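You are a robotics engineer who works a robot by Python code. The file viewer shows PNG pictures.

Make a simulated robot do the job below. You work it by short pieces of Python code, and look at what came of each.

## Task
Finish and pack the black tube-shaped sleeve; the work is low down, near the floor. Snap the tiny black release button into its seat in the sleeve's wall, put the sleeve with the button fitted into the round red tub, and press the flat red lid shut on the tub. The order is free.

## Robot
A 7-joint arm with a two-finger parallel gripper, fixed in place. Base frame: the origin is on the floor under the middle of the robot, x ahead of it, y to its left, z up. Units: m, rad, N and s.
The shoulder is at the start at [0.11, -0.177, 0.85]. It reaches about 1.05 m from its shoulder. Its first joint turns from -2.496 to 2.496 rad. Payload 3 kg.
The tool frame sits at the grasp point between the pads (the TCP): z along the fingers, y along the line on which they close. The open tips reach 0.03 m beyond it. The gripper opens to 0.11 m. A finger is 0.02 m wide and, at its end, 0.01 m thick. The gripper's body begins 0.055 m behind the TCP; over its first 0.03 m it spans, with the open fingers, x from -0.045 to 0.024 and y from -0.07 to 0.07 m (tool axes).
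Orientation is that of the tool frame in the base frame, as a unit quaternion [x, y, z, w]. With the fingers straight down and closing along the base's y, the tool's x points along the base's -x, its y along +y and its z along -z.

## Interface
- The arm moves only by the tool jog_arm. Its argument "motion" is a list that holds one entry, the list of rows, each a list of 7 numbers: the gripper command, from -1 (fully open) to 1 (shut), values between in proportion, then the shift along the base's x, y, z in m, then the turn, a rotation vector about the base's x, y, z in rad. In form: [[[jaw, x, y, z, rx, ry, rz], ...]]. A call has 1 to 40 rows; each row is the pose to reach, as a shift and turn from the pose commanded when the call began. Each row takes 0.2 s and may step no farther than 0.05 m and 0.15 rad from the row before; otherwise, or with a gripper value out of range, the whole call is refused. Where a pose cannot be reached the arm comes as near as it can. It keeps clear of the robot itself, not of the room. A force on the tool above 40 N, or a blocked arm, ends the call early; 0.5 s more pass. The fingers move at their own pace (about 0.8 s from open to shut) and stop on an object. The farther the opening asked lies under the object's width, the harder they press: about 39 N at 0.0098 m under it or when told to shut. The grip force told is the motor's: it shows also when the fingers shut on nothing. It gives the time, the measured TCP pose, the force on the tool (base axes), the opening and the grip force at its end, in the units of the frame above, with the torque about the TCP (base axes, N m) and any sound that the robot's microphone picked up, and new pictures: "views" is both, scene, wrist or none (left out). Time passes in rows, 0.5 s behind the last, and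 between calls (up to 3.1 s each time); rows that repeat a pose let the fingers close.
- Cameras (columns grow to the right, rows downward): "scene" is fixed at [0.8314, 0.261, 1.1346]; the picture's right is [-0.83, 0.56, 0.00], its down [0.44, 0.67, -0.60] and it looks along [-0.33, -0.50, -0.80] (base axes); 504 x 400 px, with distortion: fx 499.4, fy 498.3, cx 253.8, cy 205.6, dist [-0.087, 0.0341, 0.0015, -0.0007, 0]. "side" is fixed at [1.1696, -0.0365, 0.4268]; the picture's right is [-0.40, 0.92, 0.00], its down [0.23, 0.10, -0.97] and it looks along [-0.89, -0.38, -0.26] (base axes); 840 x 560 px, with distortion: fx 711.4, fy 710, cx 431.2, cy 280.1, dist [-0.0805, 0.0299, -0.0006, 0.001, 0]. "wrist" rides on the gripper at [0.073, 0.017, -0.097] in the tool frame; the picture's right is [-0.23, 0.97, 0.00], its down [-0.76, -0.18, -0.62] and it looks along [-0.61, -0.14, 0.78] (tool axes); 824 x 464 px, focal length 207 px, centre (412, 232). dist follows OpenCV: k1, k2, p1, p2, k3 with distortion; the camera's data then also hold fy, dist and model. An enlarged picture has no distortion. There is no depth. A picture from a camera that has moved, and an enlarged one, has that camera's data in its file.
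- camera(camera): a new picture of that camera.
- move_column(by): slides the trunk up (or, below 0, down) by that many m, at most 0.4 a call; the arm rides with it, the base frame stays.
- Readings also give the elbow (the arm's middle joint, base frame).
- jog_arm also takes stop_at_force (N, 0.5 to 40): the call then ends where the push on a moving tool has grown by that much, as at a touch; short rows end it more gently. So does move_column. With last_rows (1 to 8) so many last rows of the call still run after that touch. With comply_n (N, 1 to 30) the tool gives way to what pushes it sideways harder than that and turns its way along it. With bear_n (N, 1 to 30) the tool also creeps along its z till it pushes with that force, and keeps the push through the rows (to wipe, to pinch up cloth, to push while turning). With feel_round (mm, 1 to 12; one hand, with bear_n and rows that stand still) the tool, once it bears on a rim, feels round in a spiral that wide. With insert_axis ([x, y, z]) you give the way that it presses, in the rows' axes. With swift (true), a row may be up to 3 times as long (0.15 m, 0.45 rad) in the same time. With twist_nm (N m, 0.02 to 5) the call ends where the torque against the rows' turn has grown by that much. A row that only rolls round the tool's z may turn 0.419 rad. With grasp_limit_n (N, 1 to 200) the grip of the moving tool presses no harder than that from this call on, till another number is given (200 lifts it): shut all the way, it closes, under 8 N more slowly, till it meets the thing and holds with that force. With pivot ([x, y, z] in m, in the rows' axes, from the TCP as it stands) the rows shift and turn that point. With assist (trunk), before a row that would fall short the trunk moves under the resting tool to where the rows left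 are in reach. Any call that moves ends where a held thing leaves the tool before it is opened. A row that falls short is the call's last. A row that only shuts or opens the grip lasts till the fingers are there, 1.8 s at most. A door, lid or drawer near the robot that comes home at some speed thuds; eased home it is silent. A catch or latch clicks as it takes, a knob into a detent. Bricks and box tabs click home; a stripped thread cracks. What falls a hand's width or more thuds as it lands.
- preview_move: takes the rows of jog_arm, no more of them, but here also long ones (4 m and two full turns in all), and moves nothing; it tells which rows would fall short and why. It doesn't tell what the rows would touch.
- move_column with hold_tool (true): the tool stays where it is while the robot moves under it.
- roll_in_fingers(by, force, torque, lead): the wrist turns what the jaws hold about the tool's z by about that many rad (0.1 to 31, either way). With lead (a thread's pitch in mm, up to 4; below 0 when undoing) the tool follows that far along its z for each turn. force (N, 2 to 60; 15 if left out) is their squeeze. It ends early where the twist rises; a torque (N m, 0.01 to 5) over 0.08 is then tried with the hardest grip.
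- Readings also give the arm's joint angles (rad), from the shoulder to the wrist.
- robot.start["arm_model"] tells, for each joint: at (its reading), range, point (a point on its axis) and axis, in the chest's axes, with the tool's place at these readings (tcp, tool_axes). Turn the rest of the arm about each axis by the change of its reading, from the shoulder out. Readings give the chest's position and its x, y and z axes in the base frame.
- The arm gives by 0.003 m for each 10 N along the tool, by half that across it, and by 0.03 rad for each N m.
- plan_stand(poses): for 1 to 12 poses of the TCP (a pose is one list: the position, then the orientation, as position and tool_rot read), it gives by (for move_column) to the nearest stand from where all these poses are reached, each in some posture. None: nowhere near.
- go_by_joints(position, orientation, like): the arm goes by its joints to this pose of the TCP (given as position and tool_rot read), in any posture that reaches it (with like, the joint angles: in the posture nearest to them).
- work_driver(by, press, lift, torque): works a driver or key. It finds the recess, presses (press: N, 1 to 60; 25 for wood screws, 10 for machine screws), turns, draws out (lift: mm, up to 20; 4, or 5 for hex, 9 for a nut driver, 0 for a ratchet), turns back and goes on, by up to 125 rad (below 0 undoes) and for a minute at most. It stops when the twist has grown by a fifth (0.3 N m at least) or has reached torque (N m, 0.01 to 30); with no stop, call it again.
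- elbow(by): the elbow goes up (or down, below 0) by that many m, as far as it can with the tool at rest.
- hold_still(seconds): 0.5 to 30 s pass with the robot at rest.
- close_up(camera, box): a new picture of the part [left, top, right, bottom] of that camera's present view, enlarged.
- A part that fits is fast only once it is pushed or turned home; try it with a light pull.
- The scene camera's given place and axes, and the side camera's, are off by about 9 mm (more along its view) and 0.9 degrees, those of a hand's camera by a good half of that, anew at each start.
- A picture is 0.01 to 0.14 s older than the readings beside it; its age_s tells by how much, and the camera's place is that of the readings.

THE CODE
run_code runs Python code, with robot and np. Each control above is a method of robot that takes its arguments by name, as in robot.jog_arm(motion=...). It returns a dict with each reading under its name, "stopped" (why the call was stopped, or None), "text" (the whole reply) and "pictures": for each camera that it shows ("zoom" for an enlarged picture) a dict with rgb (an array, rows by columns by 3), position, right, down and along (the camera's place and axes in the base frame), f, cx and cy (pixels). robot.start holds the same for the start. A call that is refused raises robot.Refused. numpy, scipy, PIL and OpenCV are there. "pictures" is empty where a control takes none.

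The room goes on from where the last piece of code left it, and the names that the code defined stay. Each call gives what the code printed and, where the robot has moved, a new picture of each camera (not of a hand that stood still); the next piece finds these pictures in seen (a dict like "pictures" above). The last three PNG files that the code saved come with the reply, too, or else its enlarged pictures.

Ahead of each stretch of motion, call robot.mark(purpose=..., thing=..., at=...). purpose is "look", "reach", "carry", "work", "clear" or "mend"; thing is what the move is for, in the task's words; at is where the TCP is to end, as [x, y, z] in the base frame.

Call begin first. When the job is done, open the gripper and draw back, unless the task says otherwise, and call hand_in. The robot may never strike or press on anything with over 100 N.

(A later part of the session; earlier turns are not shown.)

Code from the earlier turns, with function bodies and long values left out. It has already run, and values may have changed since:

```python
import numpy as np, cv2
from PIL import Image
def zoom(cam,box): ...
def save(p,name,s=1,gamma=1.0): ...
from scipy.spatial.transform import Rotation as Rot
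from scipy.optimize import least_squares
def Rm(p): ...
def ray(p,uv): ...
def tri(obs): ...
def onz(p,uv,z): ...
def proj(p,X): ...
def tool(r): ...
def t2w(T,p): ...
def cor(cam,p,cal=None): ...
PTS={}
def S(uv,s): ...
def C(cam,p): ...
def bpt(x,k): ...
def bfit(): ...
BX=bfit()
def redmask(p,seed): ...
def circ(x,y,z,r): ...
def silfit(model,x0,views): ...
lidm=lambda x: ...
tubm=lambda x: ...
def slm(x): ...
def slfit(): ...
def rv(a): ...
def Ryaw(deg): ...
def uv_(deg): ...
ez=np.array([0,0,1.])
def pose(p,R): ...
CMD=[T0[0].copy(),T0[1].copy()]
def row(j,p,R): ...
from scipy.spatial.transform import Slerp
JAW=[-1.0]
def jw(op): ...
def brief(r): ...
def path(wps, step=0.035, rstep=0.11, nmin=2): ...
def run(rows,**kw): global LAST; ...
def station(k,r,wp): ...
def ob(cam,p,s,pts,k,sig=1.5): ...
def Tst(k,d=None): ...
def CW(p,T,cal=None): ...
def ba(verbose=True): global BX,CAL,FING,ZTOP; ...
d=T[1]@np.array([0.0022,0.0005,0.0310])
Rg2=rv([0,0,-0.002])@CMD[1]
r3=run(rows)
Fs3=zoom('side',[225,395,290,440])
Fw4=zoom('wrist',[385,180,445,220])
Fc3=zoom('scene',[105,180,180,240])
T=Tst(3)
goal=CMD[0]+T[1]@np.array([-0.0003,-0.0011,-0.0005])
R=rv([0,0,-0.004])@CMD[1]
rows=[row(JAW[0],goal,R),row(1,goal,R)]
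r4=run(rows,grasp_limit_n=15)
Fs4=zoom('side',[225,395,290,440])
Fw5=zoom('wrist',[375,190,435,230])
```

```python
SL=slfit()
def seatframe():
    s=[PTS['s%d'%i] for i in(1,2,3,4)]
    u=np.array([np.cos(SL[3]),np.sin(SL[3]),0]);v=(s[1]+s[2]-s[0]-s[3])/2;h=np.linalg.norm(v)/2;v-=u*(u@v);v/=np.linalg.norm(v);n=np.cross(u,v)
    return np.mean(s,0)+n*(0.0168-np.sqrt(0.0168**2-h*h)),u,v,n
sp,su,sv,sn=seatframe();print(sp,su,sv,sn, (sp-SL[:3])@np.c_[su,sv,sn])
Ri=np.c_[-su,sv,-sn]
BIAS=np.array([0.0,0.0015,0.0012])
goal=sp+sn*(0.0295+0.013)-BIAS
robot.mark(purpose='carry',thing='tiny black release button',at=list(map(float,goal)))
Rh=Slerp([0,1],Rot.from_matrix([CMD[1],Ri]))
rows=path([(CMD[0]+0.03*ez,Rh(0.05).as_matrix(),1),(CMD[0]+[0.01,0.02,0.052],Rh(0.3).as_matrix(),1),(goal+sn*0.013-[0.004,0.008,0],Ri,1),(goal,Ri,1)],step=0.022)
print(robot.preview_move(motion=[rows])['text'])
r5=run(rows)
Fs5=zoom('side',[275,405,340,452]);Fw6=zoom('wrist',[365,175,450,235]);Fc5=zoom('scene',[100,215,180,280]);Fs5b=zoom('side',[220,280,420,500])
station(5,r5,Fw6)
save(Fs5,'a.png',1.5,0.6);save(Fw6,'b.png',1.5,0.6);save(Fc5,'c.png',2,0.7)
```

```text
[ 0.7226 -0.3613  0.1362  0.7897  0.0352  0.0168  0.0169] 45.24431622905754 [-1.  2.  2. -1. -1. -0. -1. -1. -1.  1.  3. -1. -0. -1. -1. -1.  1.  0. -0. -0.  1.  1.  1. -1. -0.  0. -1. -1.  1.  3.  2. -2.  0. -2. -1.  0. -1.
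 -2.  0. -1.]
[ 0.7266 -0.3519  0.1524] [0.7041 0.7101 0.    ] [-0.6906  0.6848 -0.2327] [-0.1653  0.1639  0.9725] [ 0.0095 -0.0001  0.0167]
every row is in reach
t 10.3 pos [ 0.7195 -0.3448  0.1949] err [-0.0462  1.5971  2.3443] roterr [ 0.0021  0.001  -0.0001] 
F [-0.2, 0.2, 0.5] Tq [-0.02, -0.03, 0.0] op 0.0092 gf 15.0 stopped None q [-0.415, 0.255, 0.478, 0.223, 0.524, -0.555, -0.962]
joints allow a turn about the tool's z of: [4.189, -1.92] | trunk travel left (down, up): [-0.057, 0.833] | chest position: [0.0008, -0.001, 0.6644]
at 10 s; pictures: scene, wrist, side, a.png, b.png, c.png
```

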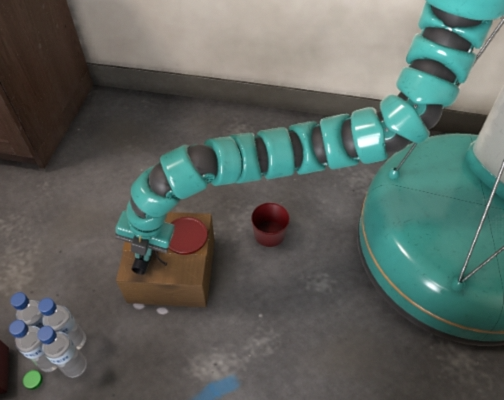

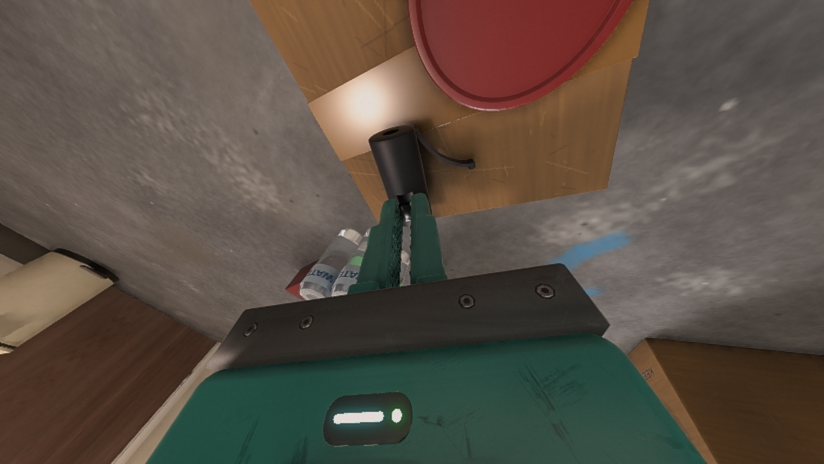

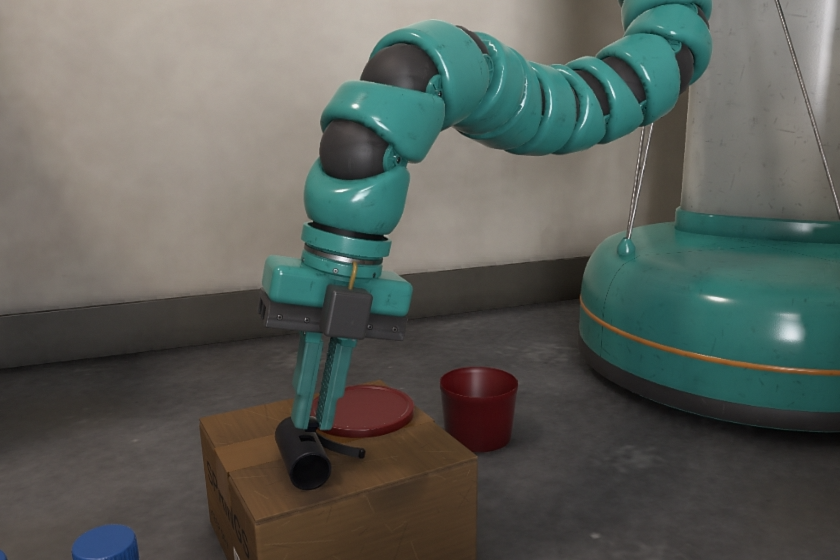

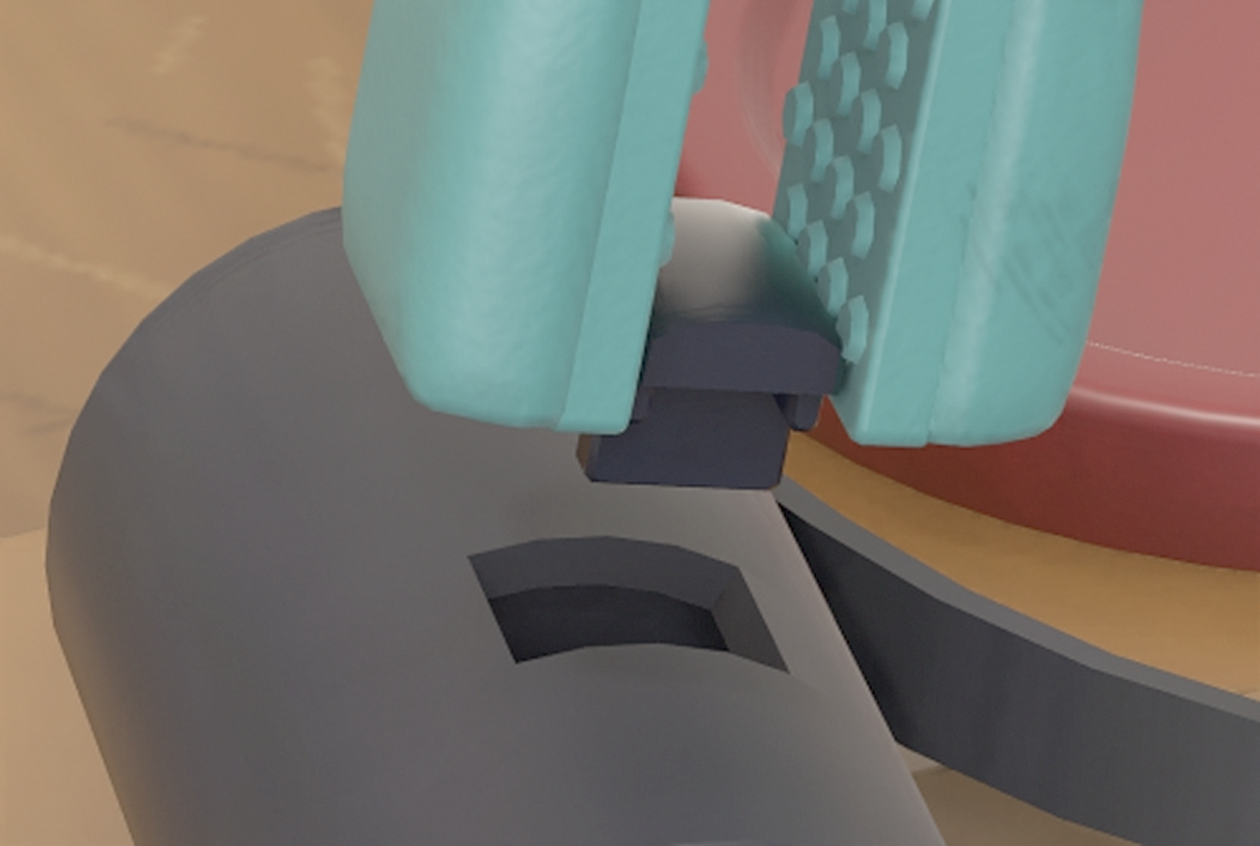

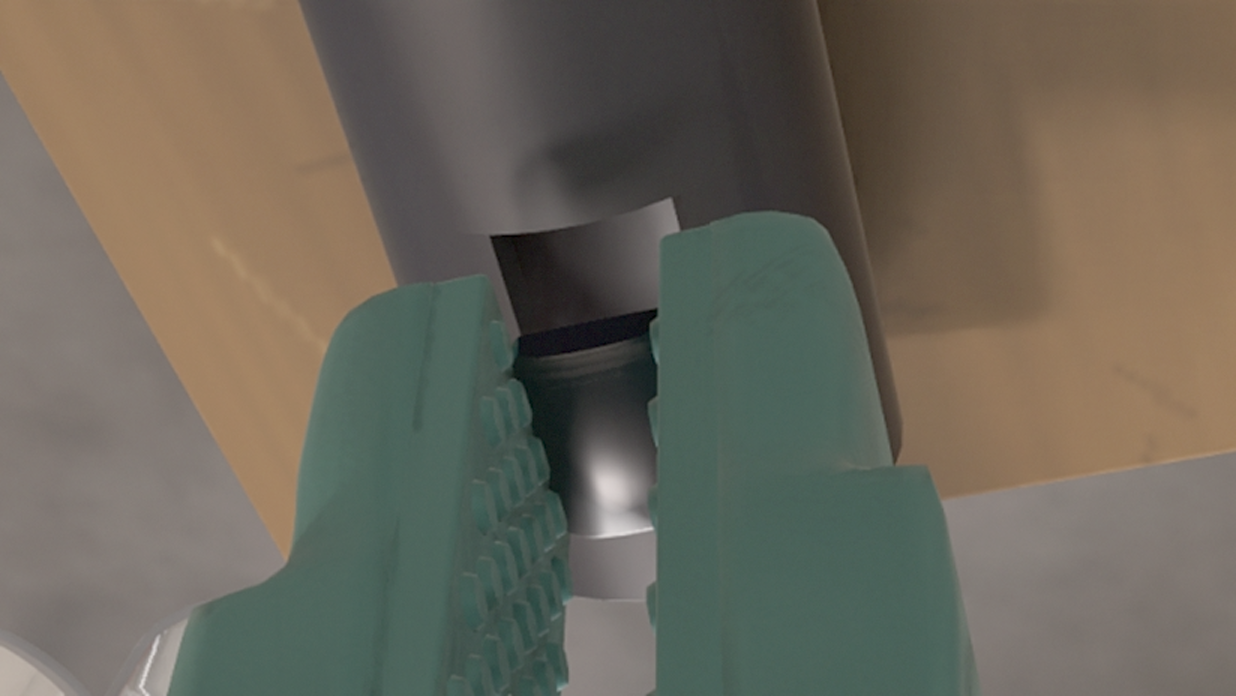

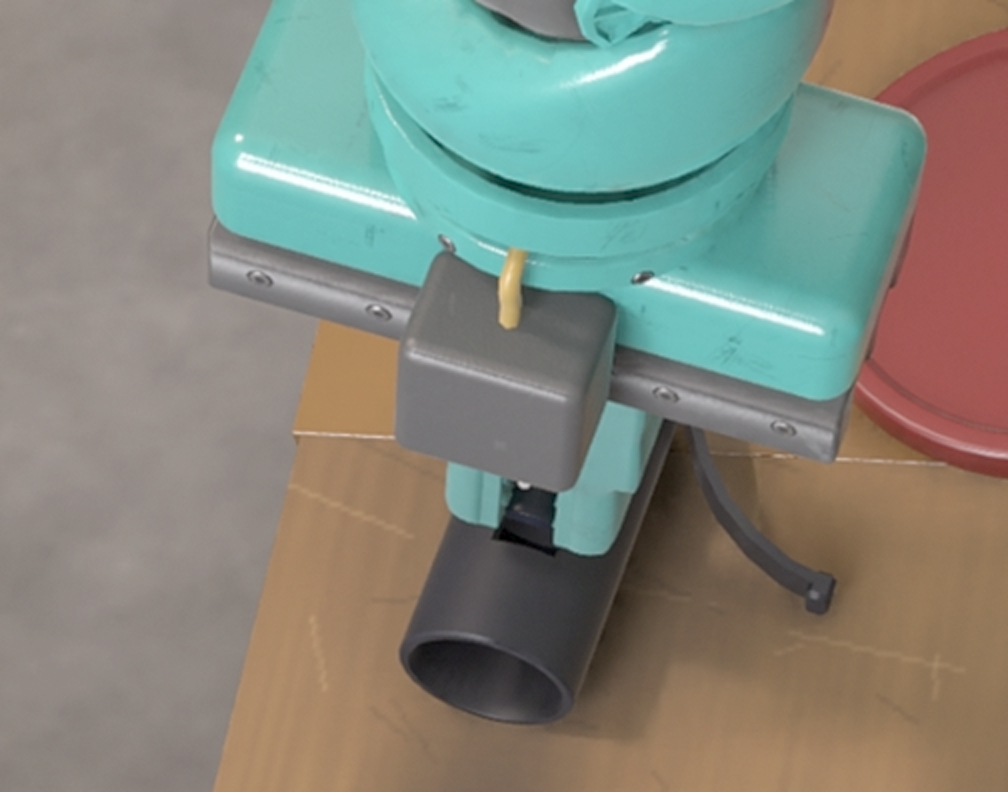

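```python
Wc=zoom('wrist',[290,40,650,230]);Wd=zoom('wrist',[362,115,492,200])
ob('side',Fs5,1.5,{'tip--':(628,434),'tip-+':(858,446),'s1':(468,556),'s2':(738,567),'s3':(790,674),'s4':(516,663)},5,1.5)
ob('wrist',Fw6,1.5,{'tip+-':(488,273),'tip++':(660,237),'s1':(490,235),'s2':(672,196)},5,1.5)
ob('scene',Fc5,2,{'Tb1':(259,278),'Tb3':(665,394),'Tb4':(782,428)},5,1)
ba();SL=slfit();sp,su,sv,sn=seatframe()
T=Tst(5)
# held button pose in tool frame
def hb(x,k,T):
    p=bpt(np.r_[0,0,0,BX[3:]],k)-[0,0,BX[5]]
    return t2w(T,rv([0,x[3],0])@(p*[-1,1,-1])+x[:3])
hobs=[(C('side',Fs5),(588,482),(1,-1,'s')),(C('side',Fs5),(779,489),(1,1,'s')),(C('side',Fs5),(836,394),(1,1,'b')),(C('side',Fs5),(842,347),(1,1,'t')),(CW(Fw6,T),(517,337),(-1,-1,'b')),(CW(Fw5,T),(509,244),(-1,-1,'b')),(CW(Fw5,T),(503,279),(-1,-1,'t'))]
o=least_squares(lambda x:np.concatenate([proj(p,hb(x,k,T))[0]-S(uv,1.5) for p,uv,k in hobs]+[[x[3]/0.01]]),[0,0,0.0295,0],x_scale=.001);HB=o.x;print(HB,o.fun.round(1))
F=np.c_[su,sv,sn];print('button rel seat',(t2w(T,HB[:3])-sp)@F*1000,Rot.from_matrix(T[1]@np.c_[-su,sv,-sn].T).as_rotvec(),T[0]-CMD[0])
save(Wc,'a.png',2,0.7);save(Wd,'b.png',2,0.6)
```

```text
{'scene': array([-0.0011,  0.0047,  0.0037, -0.01  , -0.0005,  0.    ]), 'side': array([-0.008 , -0.0011,  0.004 , -0.0006, -0.0073,  0.0019]), 'wrist': array([ 0.004 , -0.0036, -0.0033, -0.0017, -0.003 ,  0.0018])} [0.0097 0.0007 0.03  ] 0.11934107015738331 
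BX [ 0.6764 -0.4423  0.7828  0.0066  0.0048  0.1268  0.129   0.0045  0.0013  0.1198] 44.85383072302812
0 [ 0.4417 -0.3286  0.3273] [ 0.3132  0.4706  0.4257  0.5187 -0.2268 -1.1527] [-0.436  -0.8454 -0.1085]
1 [ 0.4416 -0.3281  0.2283] [ 0.3353  0.0169  1.0438 -0.4483  0.6844  0.7639] [-0.478  -0.1709 -0.9432]
2 [ 0.6783 -0.4411  0.1872] [ 0.2848 -0.2171 -0.2246  0.1766 -0.4381  0.0021] [ 0.2468 -0.2819  0.6082]
3 [ 0.6753 -0.4419  0.1555] [ 0.6989  0.5003  0.1007 -0.1681 -0.462   0.3461] [-0.2176  0.4778  0.0312]
4 [ 0.6759 -0.4417  0.156 ] [-0.3197  0.3768  0.222   0.085   0.4622 -0.2903] [ 0.3197 -0.3768 -0.222 ]
5 [ 0.7194 -0.3444  0.1933] [-0.1303  0.3982 -1.6006  0.2215 -0.5948  0.4798] [-0.703  -0.2953  0.298 ]
rms 0.5774699816887634 [('scene', 'bNR', 0, array([-2.3, -1. ])), ('wrist', (1, -1, 't'), 0, array([-2.7, -0.8])), ('side', 'tip--', 3, array([-1.8, -0.4])), ('wrist', 's2', 5, array([ 2.6, -0.2]))]
[ 0.723  -0.3612  0.1364  0.7897  0.0352  0.0168  0.0169] 45.24773750909088 [-1.  2.  2. -1. -1. -0. -1. -0. -1.  1.  2. -1. -0. -1. -1. -1.  0.  0. -0. -0.  1.  1.  1. -1. -0.  0. -0. -1.  1.  3.  2. -2.  0. -2. -1.  1. -2.
 -2.  1. -1.]
[-0.0008 -0.      0.0286 -0.0056] [ 1.7 -0.6  1.1  0.1  3.2  0.8  5.   2.3 -3.6  1.  -4.8  1.7 -2.8 -2.8 -0.6]
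button rel seat [ 0.7054  0.9364 13.2316] [-0.0012 -0.0031  0.0003] [-0.0002  0.002   0.0007]
at 10 s; pictures: a.png, b.png
```

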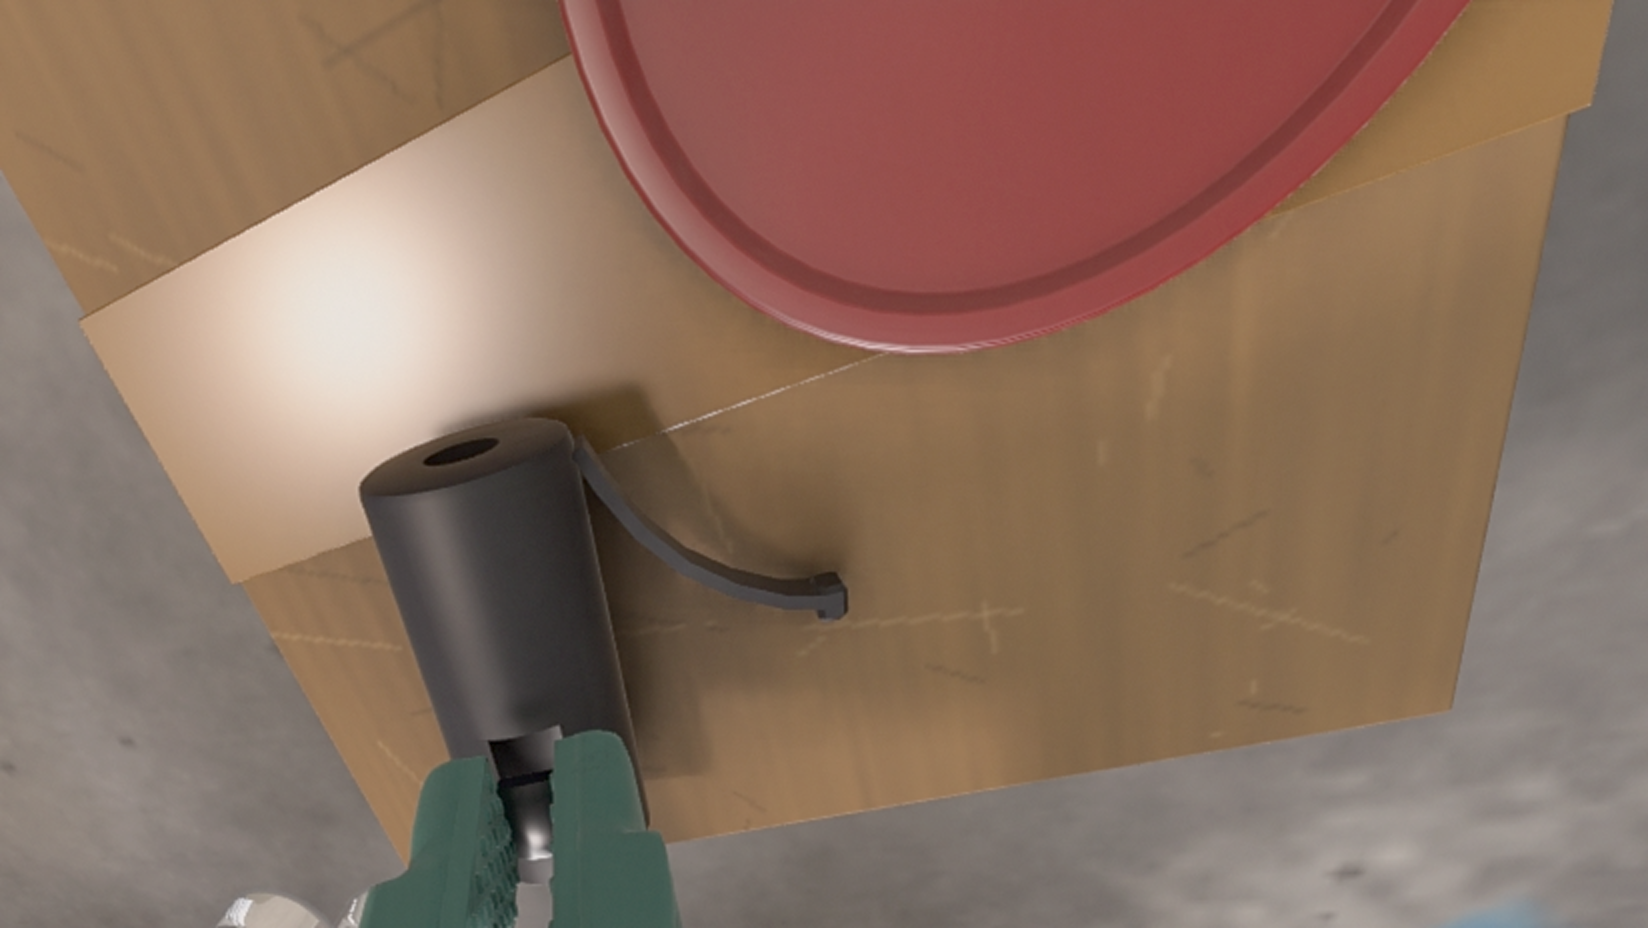

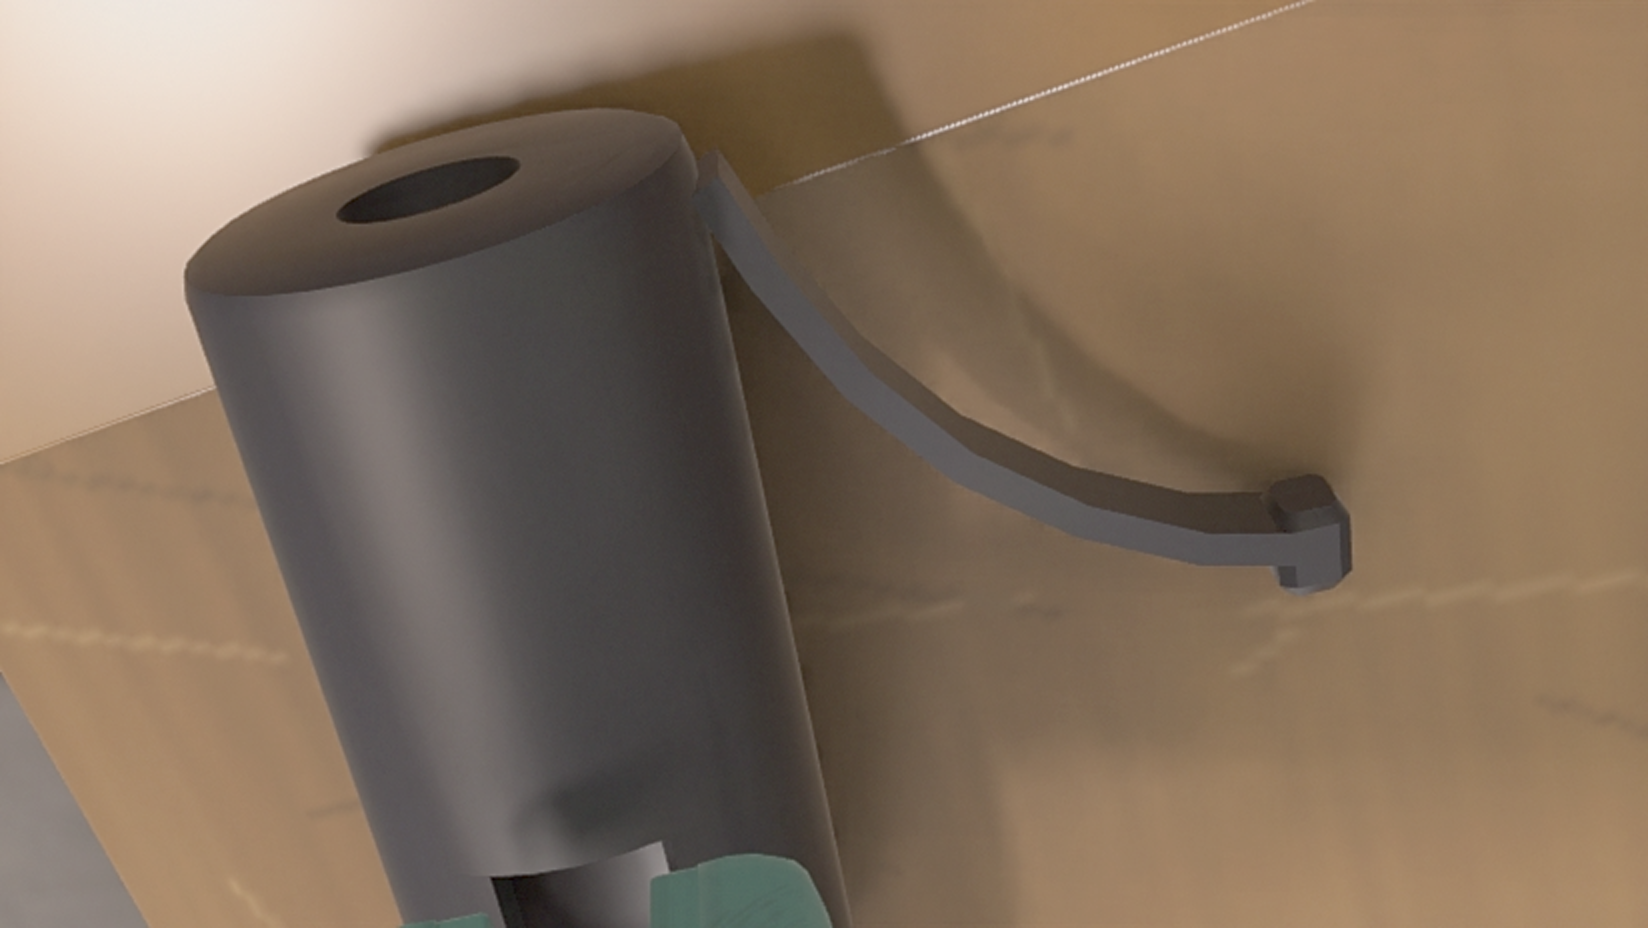

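```python
ob('wrist',Wc,2,dict(tFL=(80,321),tNL=(233,584),tNR=(1591,104),bNR=(1452,710)),5,1)
ba(False);SL=slfit();sp,su,sv,sn=seatframe();T=Tst(5);F=np.c_[su,sv,sn]
e=(t2w(T,HB[:3])-sp)@F;print(e)
lat=-e[0]*su-e[1]*sv
goal=CMD[0]+lat-sn*(e[2]-0.0028)
robot.mark(purpose='carry',thing='tiny black release button',at=list(map(float,goal)))
rows=[row(1,CMD[0]+lat-sn*d,CMD[1]) for d in np.array([0.3,0.6,0.85,1])*(e[2]-0.0028)]
r6=run(rows,stop_at_force=4)
Fs6=zoom('side',[275,412,340,459]);Fw7=zoom('wrist',[365,175,450,235]);We=zoom('wrist',[290,40,650,230])
station(6,r6,Fw7)
save(Fs6,'a.png',1.5,0.6);save(Fw7,'b.png',1.5,0.6);save(We,'c.png',2,0.7)
```

```text
[ 0.723  -0.3612  0.1364  0.7897  0.0352  0.0168  0.0169] 45.24782711272357 [-1.  2.  2. -1. -1. -0. -1. -0. -1.  1.  3. -1. -0. -1. -1. -1.  0.  0. -0. -0.  1.  1.  1. -1. -0.  0. -1. -1.  1.  3.  2. -2.  0. -2. -1.  0. -1.
 -2.  1. -1.]
[0.0007 0.0009 0.0132]
t 11.5 pos [ 0.7202 -0.3484  0.1839] err [-1.2096  0.7958  1.2757] roterr [ 0.0014  0.0029 -0.0004] 
F [-0.2, -0.3, -0.2] Tq [0.0, 0.01, 0.04] op 0.0092 gf 15.6 stopped None q [-0.414, 0.26, 0.469, 0.211, 0.499, -0.541, -0.983]
joints allow a turn about the tool's z of: [4.189, -1.92] | trunk travel left (down, up): [-0.057, 0.833] | chest position: [0.0008, -0.001, 0.6644]
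at 12 s; pictures: scene, wrist, side, a.png, b.png, c.png
```

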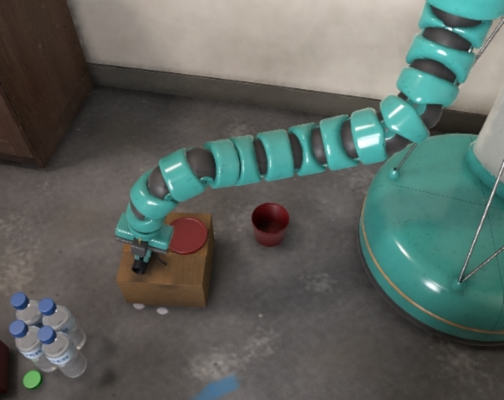

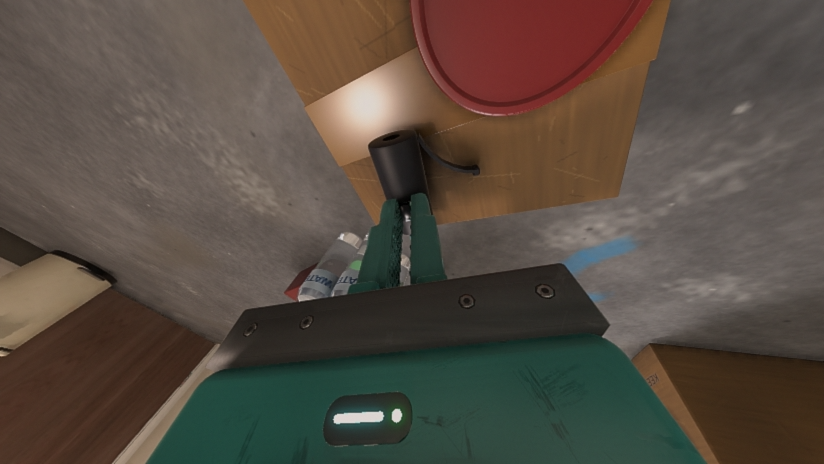

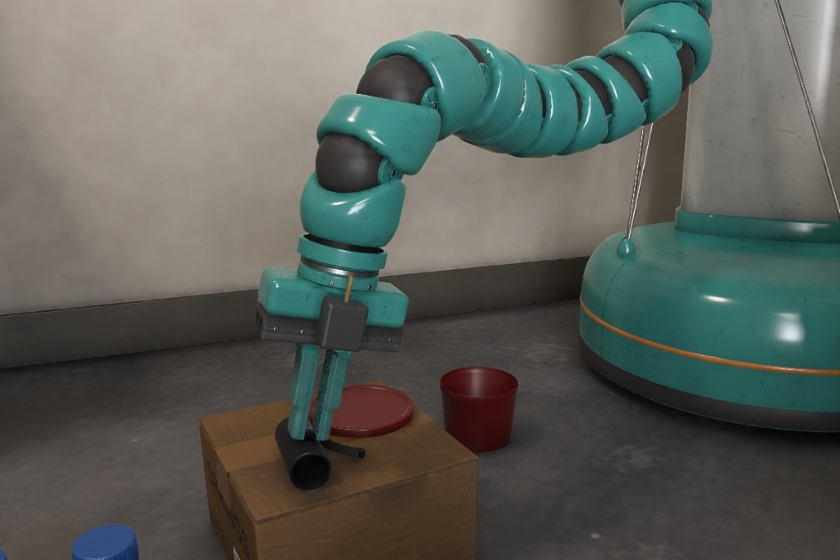

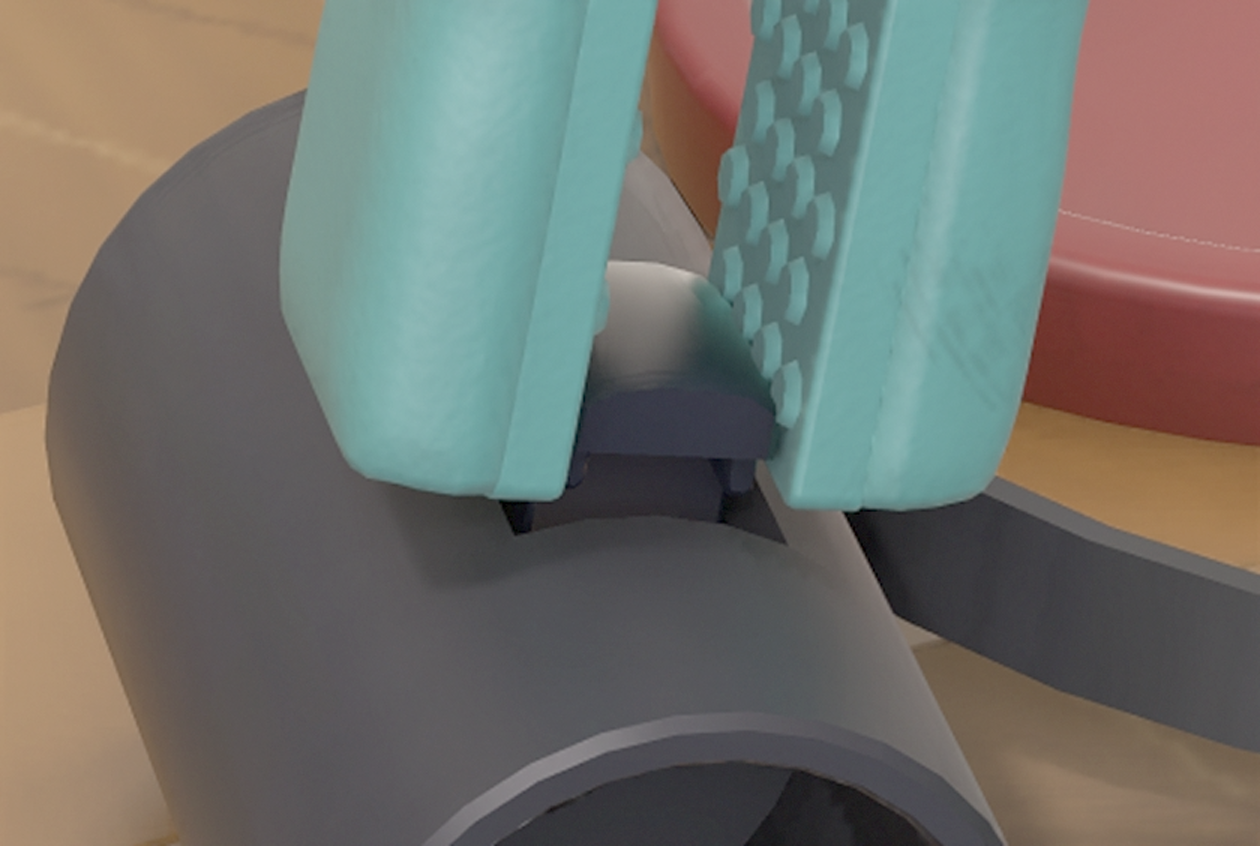

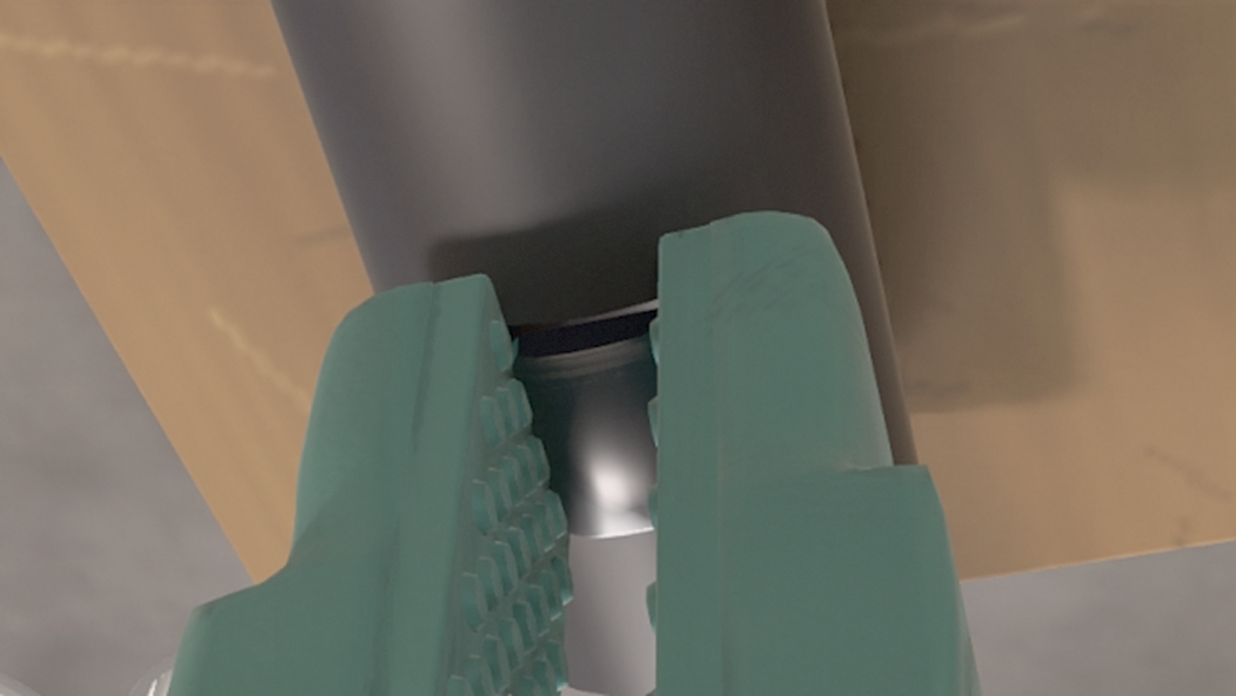

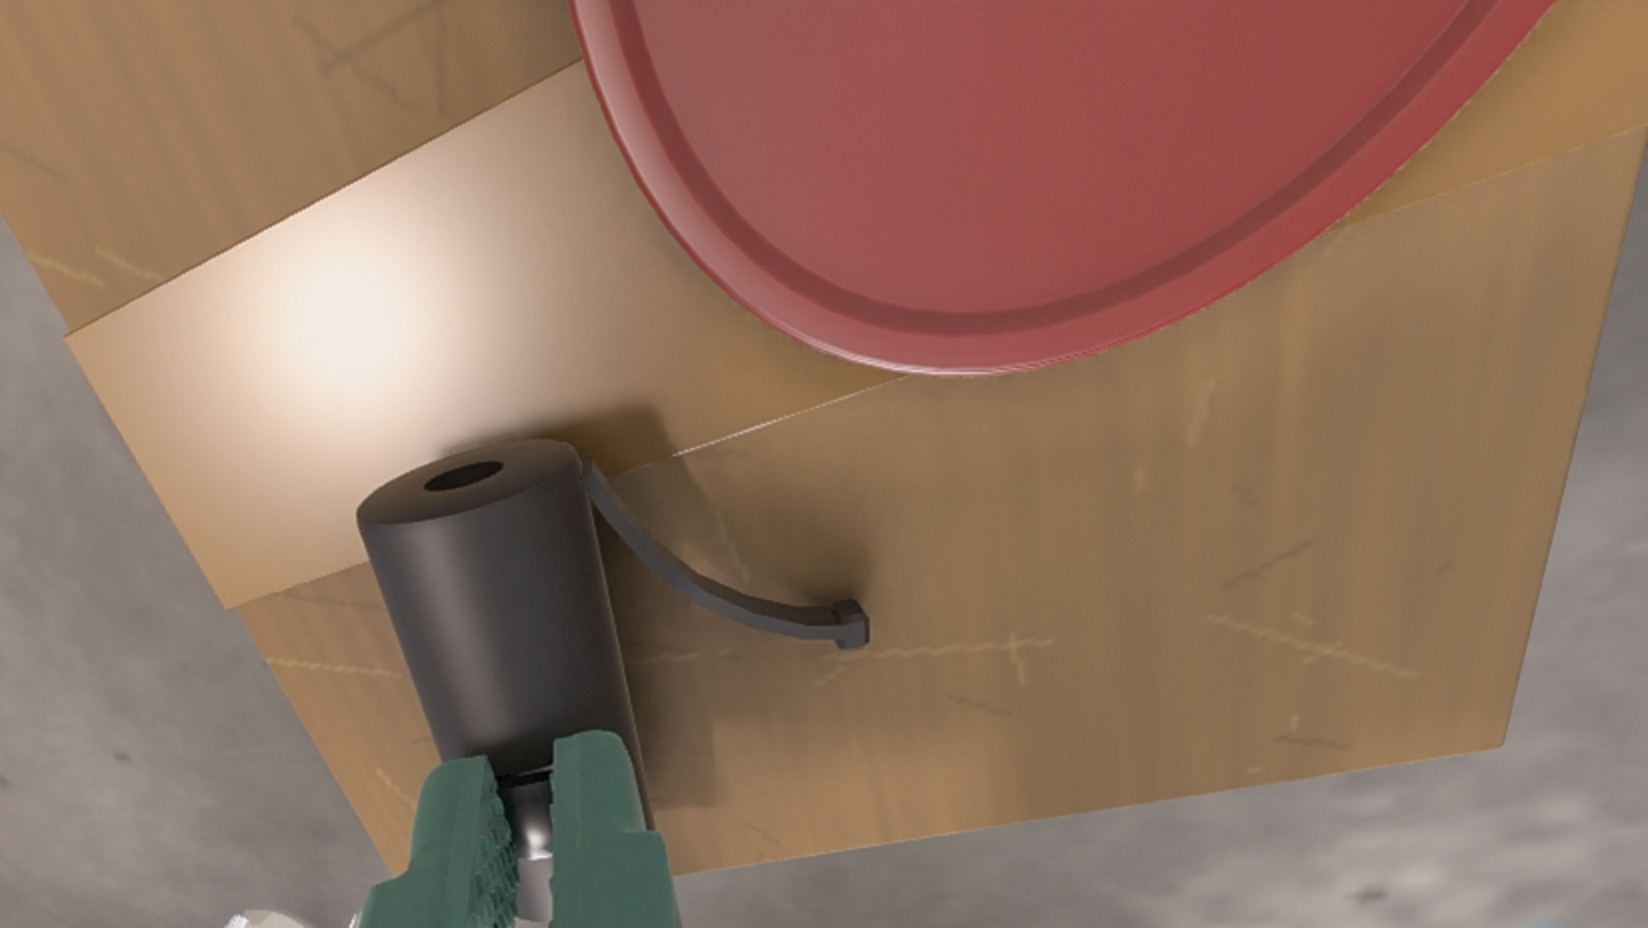

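```python
ob('side',Fs6,1.5,{'tip--':(562,501),'tip-+':(793,510),'s3':(788,546),'s4':(515,535)},6,1.5)
ob('wrist',We,2,dict(tFL=(65,337),tNL=(226,609),bNR=(1503,746)),6,1)
ba(False);sp,su,sv,sn=seatframe();T=Tst(6);F=np.c_[su,sv,sn]
e=(t2w(T,HB[:3])-sp)@F;print(e*1000)
def overlay(p,lines,name,s=1.5,g=0.6):
    im=(255*(p['rgb']/255.)**g).astype(np.uint8);im=cv2.resize(im,None,fx=s,fy=s,interpolation=cv2.INTER_CUBIC)
    for L,c in lines: cv2.polylines(im,[np.round(((proj(p,L)+.5)*s-.5)*8).astype(np.int32)],False,c,1,cv2.LINE_AA,3)
    Image.fromarray(im).save(name)
cap=np.array([hb(HB,(a,b,'b'),T) for a,b in((1,1),(1,-1),(-1,-1),(-1,1),(1,1))]);hole=np.array([PTS['s%d'%i] for i in(1,2,3,4,1)])
overlay(C('side',Fs6),[(cap,(255,255,0)),(cap-sn*e[2],(255,0,0)),(hole,(0,255,0))],'a.png')
# rib end: where its top meets the cap underside
o_,d_=ray(C('side',Fs6),S((741,492),1.5));o_=T[1].T@(o_-T[0]);d_=T[1].T@d_
for h in(0.0015,0.002,0.0025,0.003): print(h,o_+d_*(HB[2]+h-o_[2])/d_[2]-HB[:3])
```

```text
[-0.63    0.0114  3.1696]
0.0015 [-0.0069  0.0035  0.0015]
0.002 [-0.0058  0.0038  0.002 ]
0.0025 [-0.0047  0.0041  0.0025]
0.003 [-0.0037  0.0045  0.003 ]
at 12 s; pictures: a.png
```

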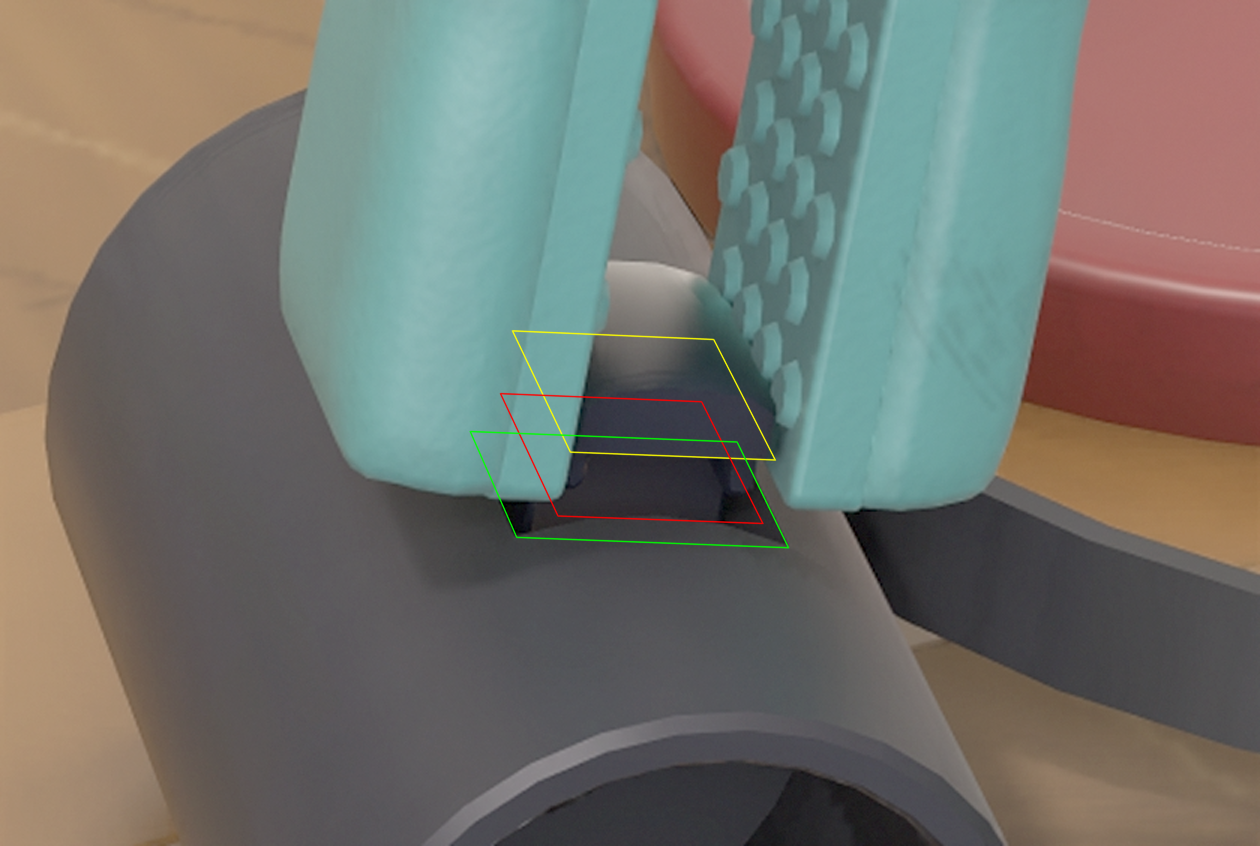

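```python
lat=0.00055*su
robot.mark(purpose='work',thing='tiny black release button',at=list(map(float,T[0]+lat-sn*0.0032)))
CMD6=[CMD[0].copy(),CMD[1].copy()]
rows=[row(1,CMD[0]+lat-sn*d,CMD[1]) for d in (0.0005,0.0013,0.0021,0.0029,0.0037,0.0045,0.0053,0.006)]
r7=run(rows,stop_at_force=12)
Fs7=zoom('side',[275,412,340,459]);Fw8=zoom('wrist',[365,175,450,235]);Fs7b=zoom('side',[260,405,380,500])
station(7,r7,Fw8)
save(Fs7,'a.png',1.5,0.6);save(Fw8,'b.png',1.5,0.6);save(Fs7b,'c.png',1.5,0.6)
```

```text
t 13.3 pos [ 0.7219 -0.3472  0.1807] err [-0.8689  2.5689  3.9174] roterr [ 0.0014  0.0029 -0.0004] 
F [-1.8, 1.2, 7.3] Tq [-0.01, 0.07, -0.01] op 0.0092 gf 15.5 stopped None q [-0.414, 0.262, 0.464, 0.206, 0.489, -0.536, -0.988]
joints allow a turn about the tool's z of: [4.189, -1.92] | trunk travel left (down, up): [-0.057, 0.833] | chest position: [0.0004, -0.0008, 0.6645]
at 13 s; pictures: scene, wrist, side, a.png, b.png, c.png
```

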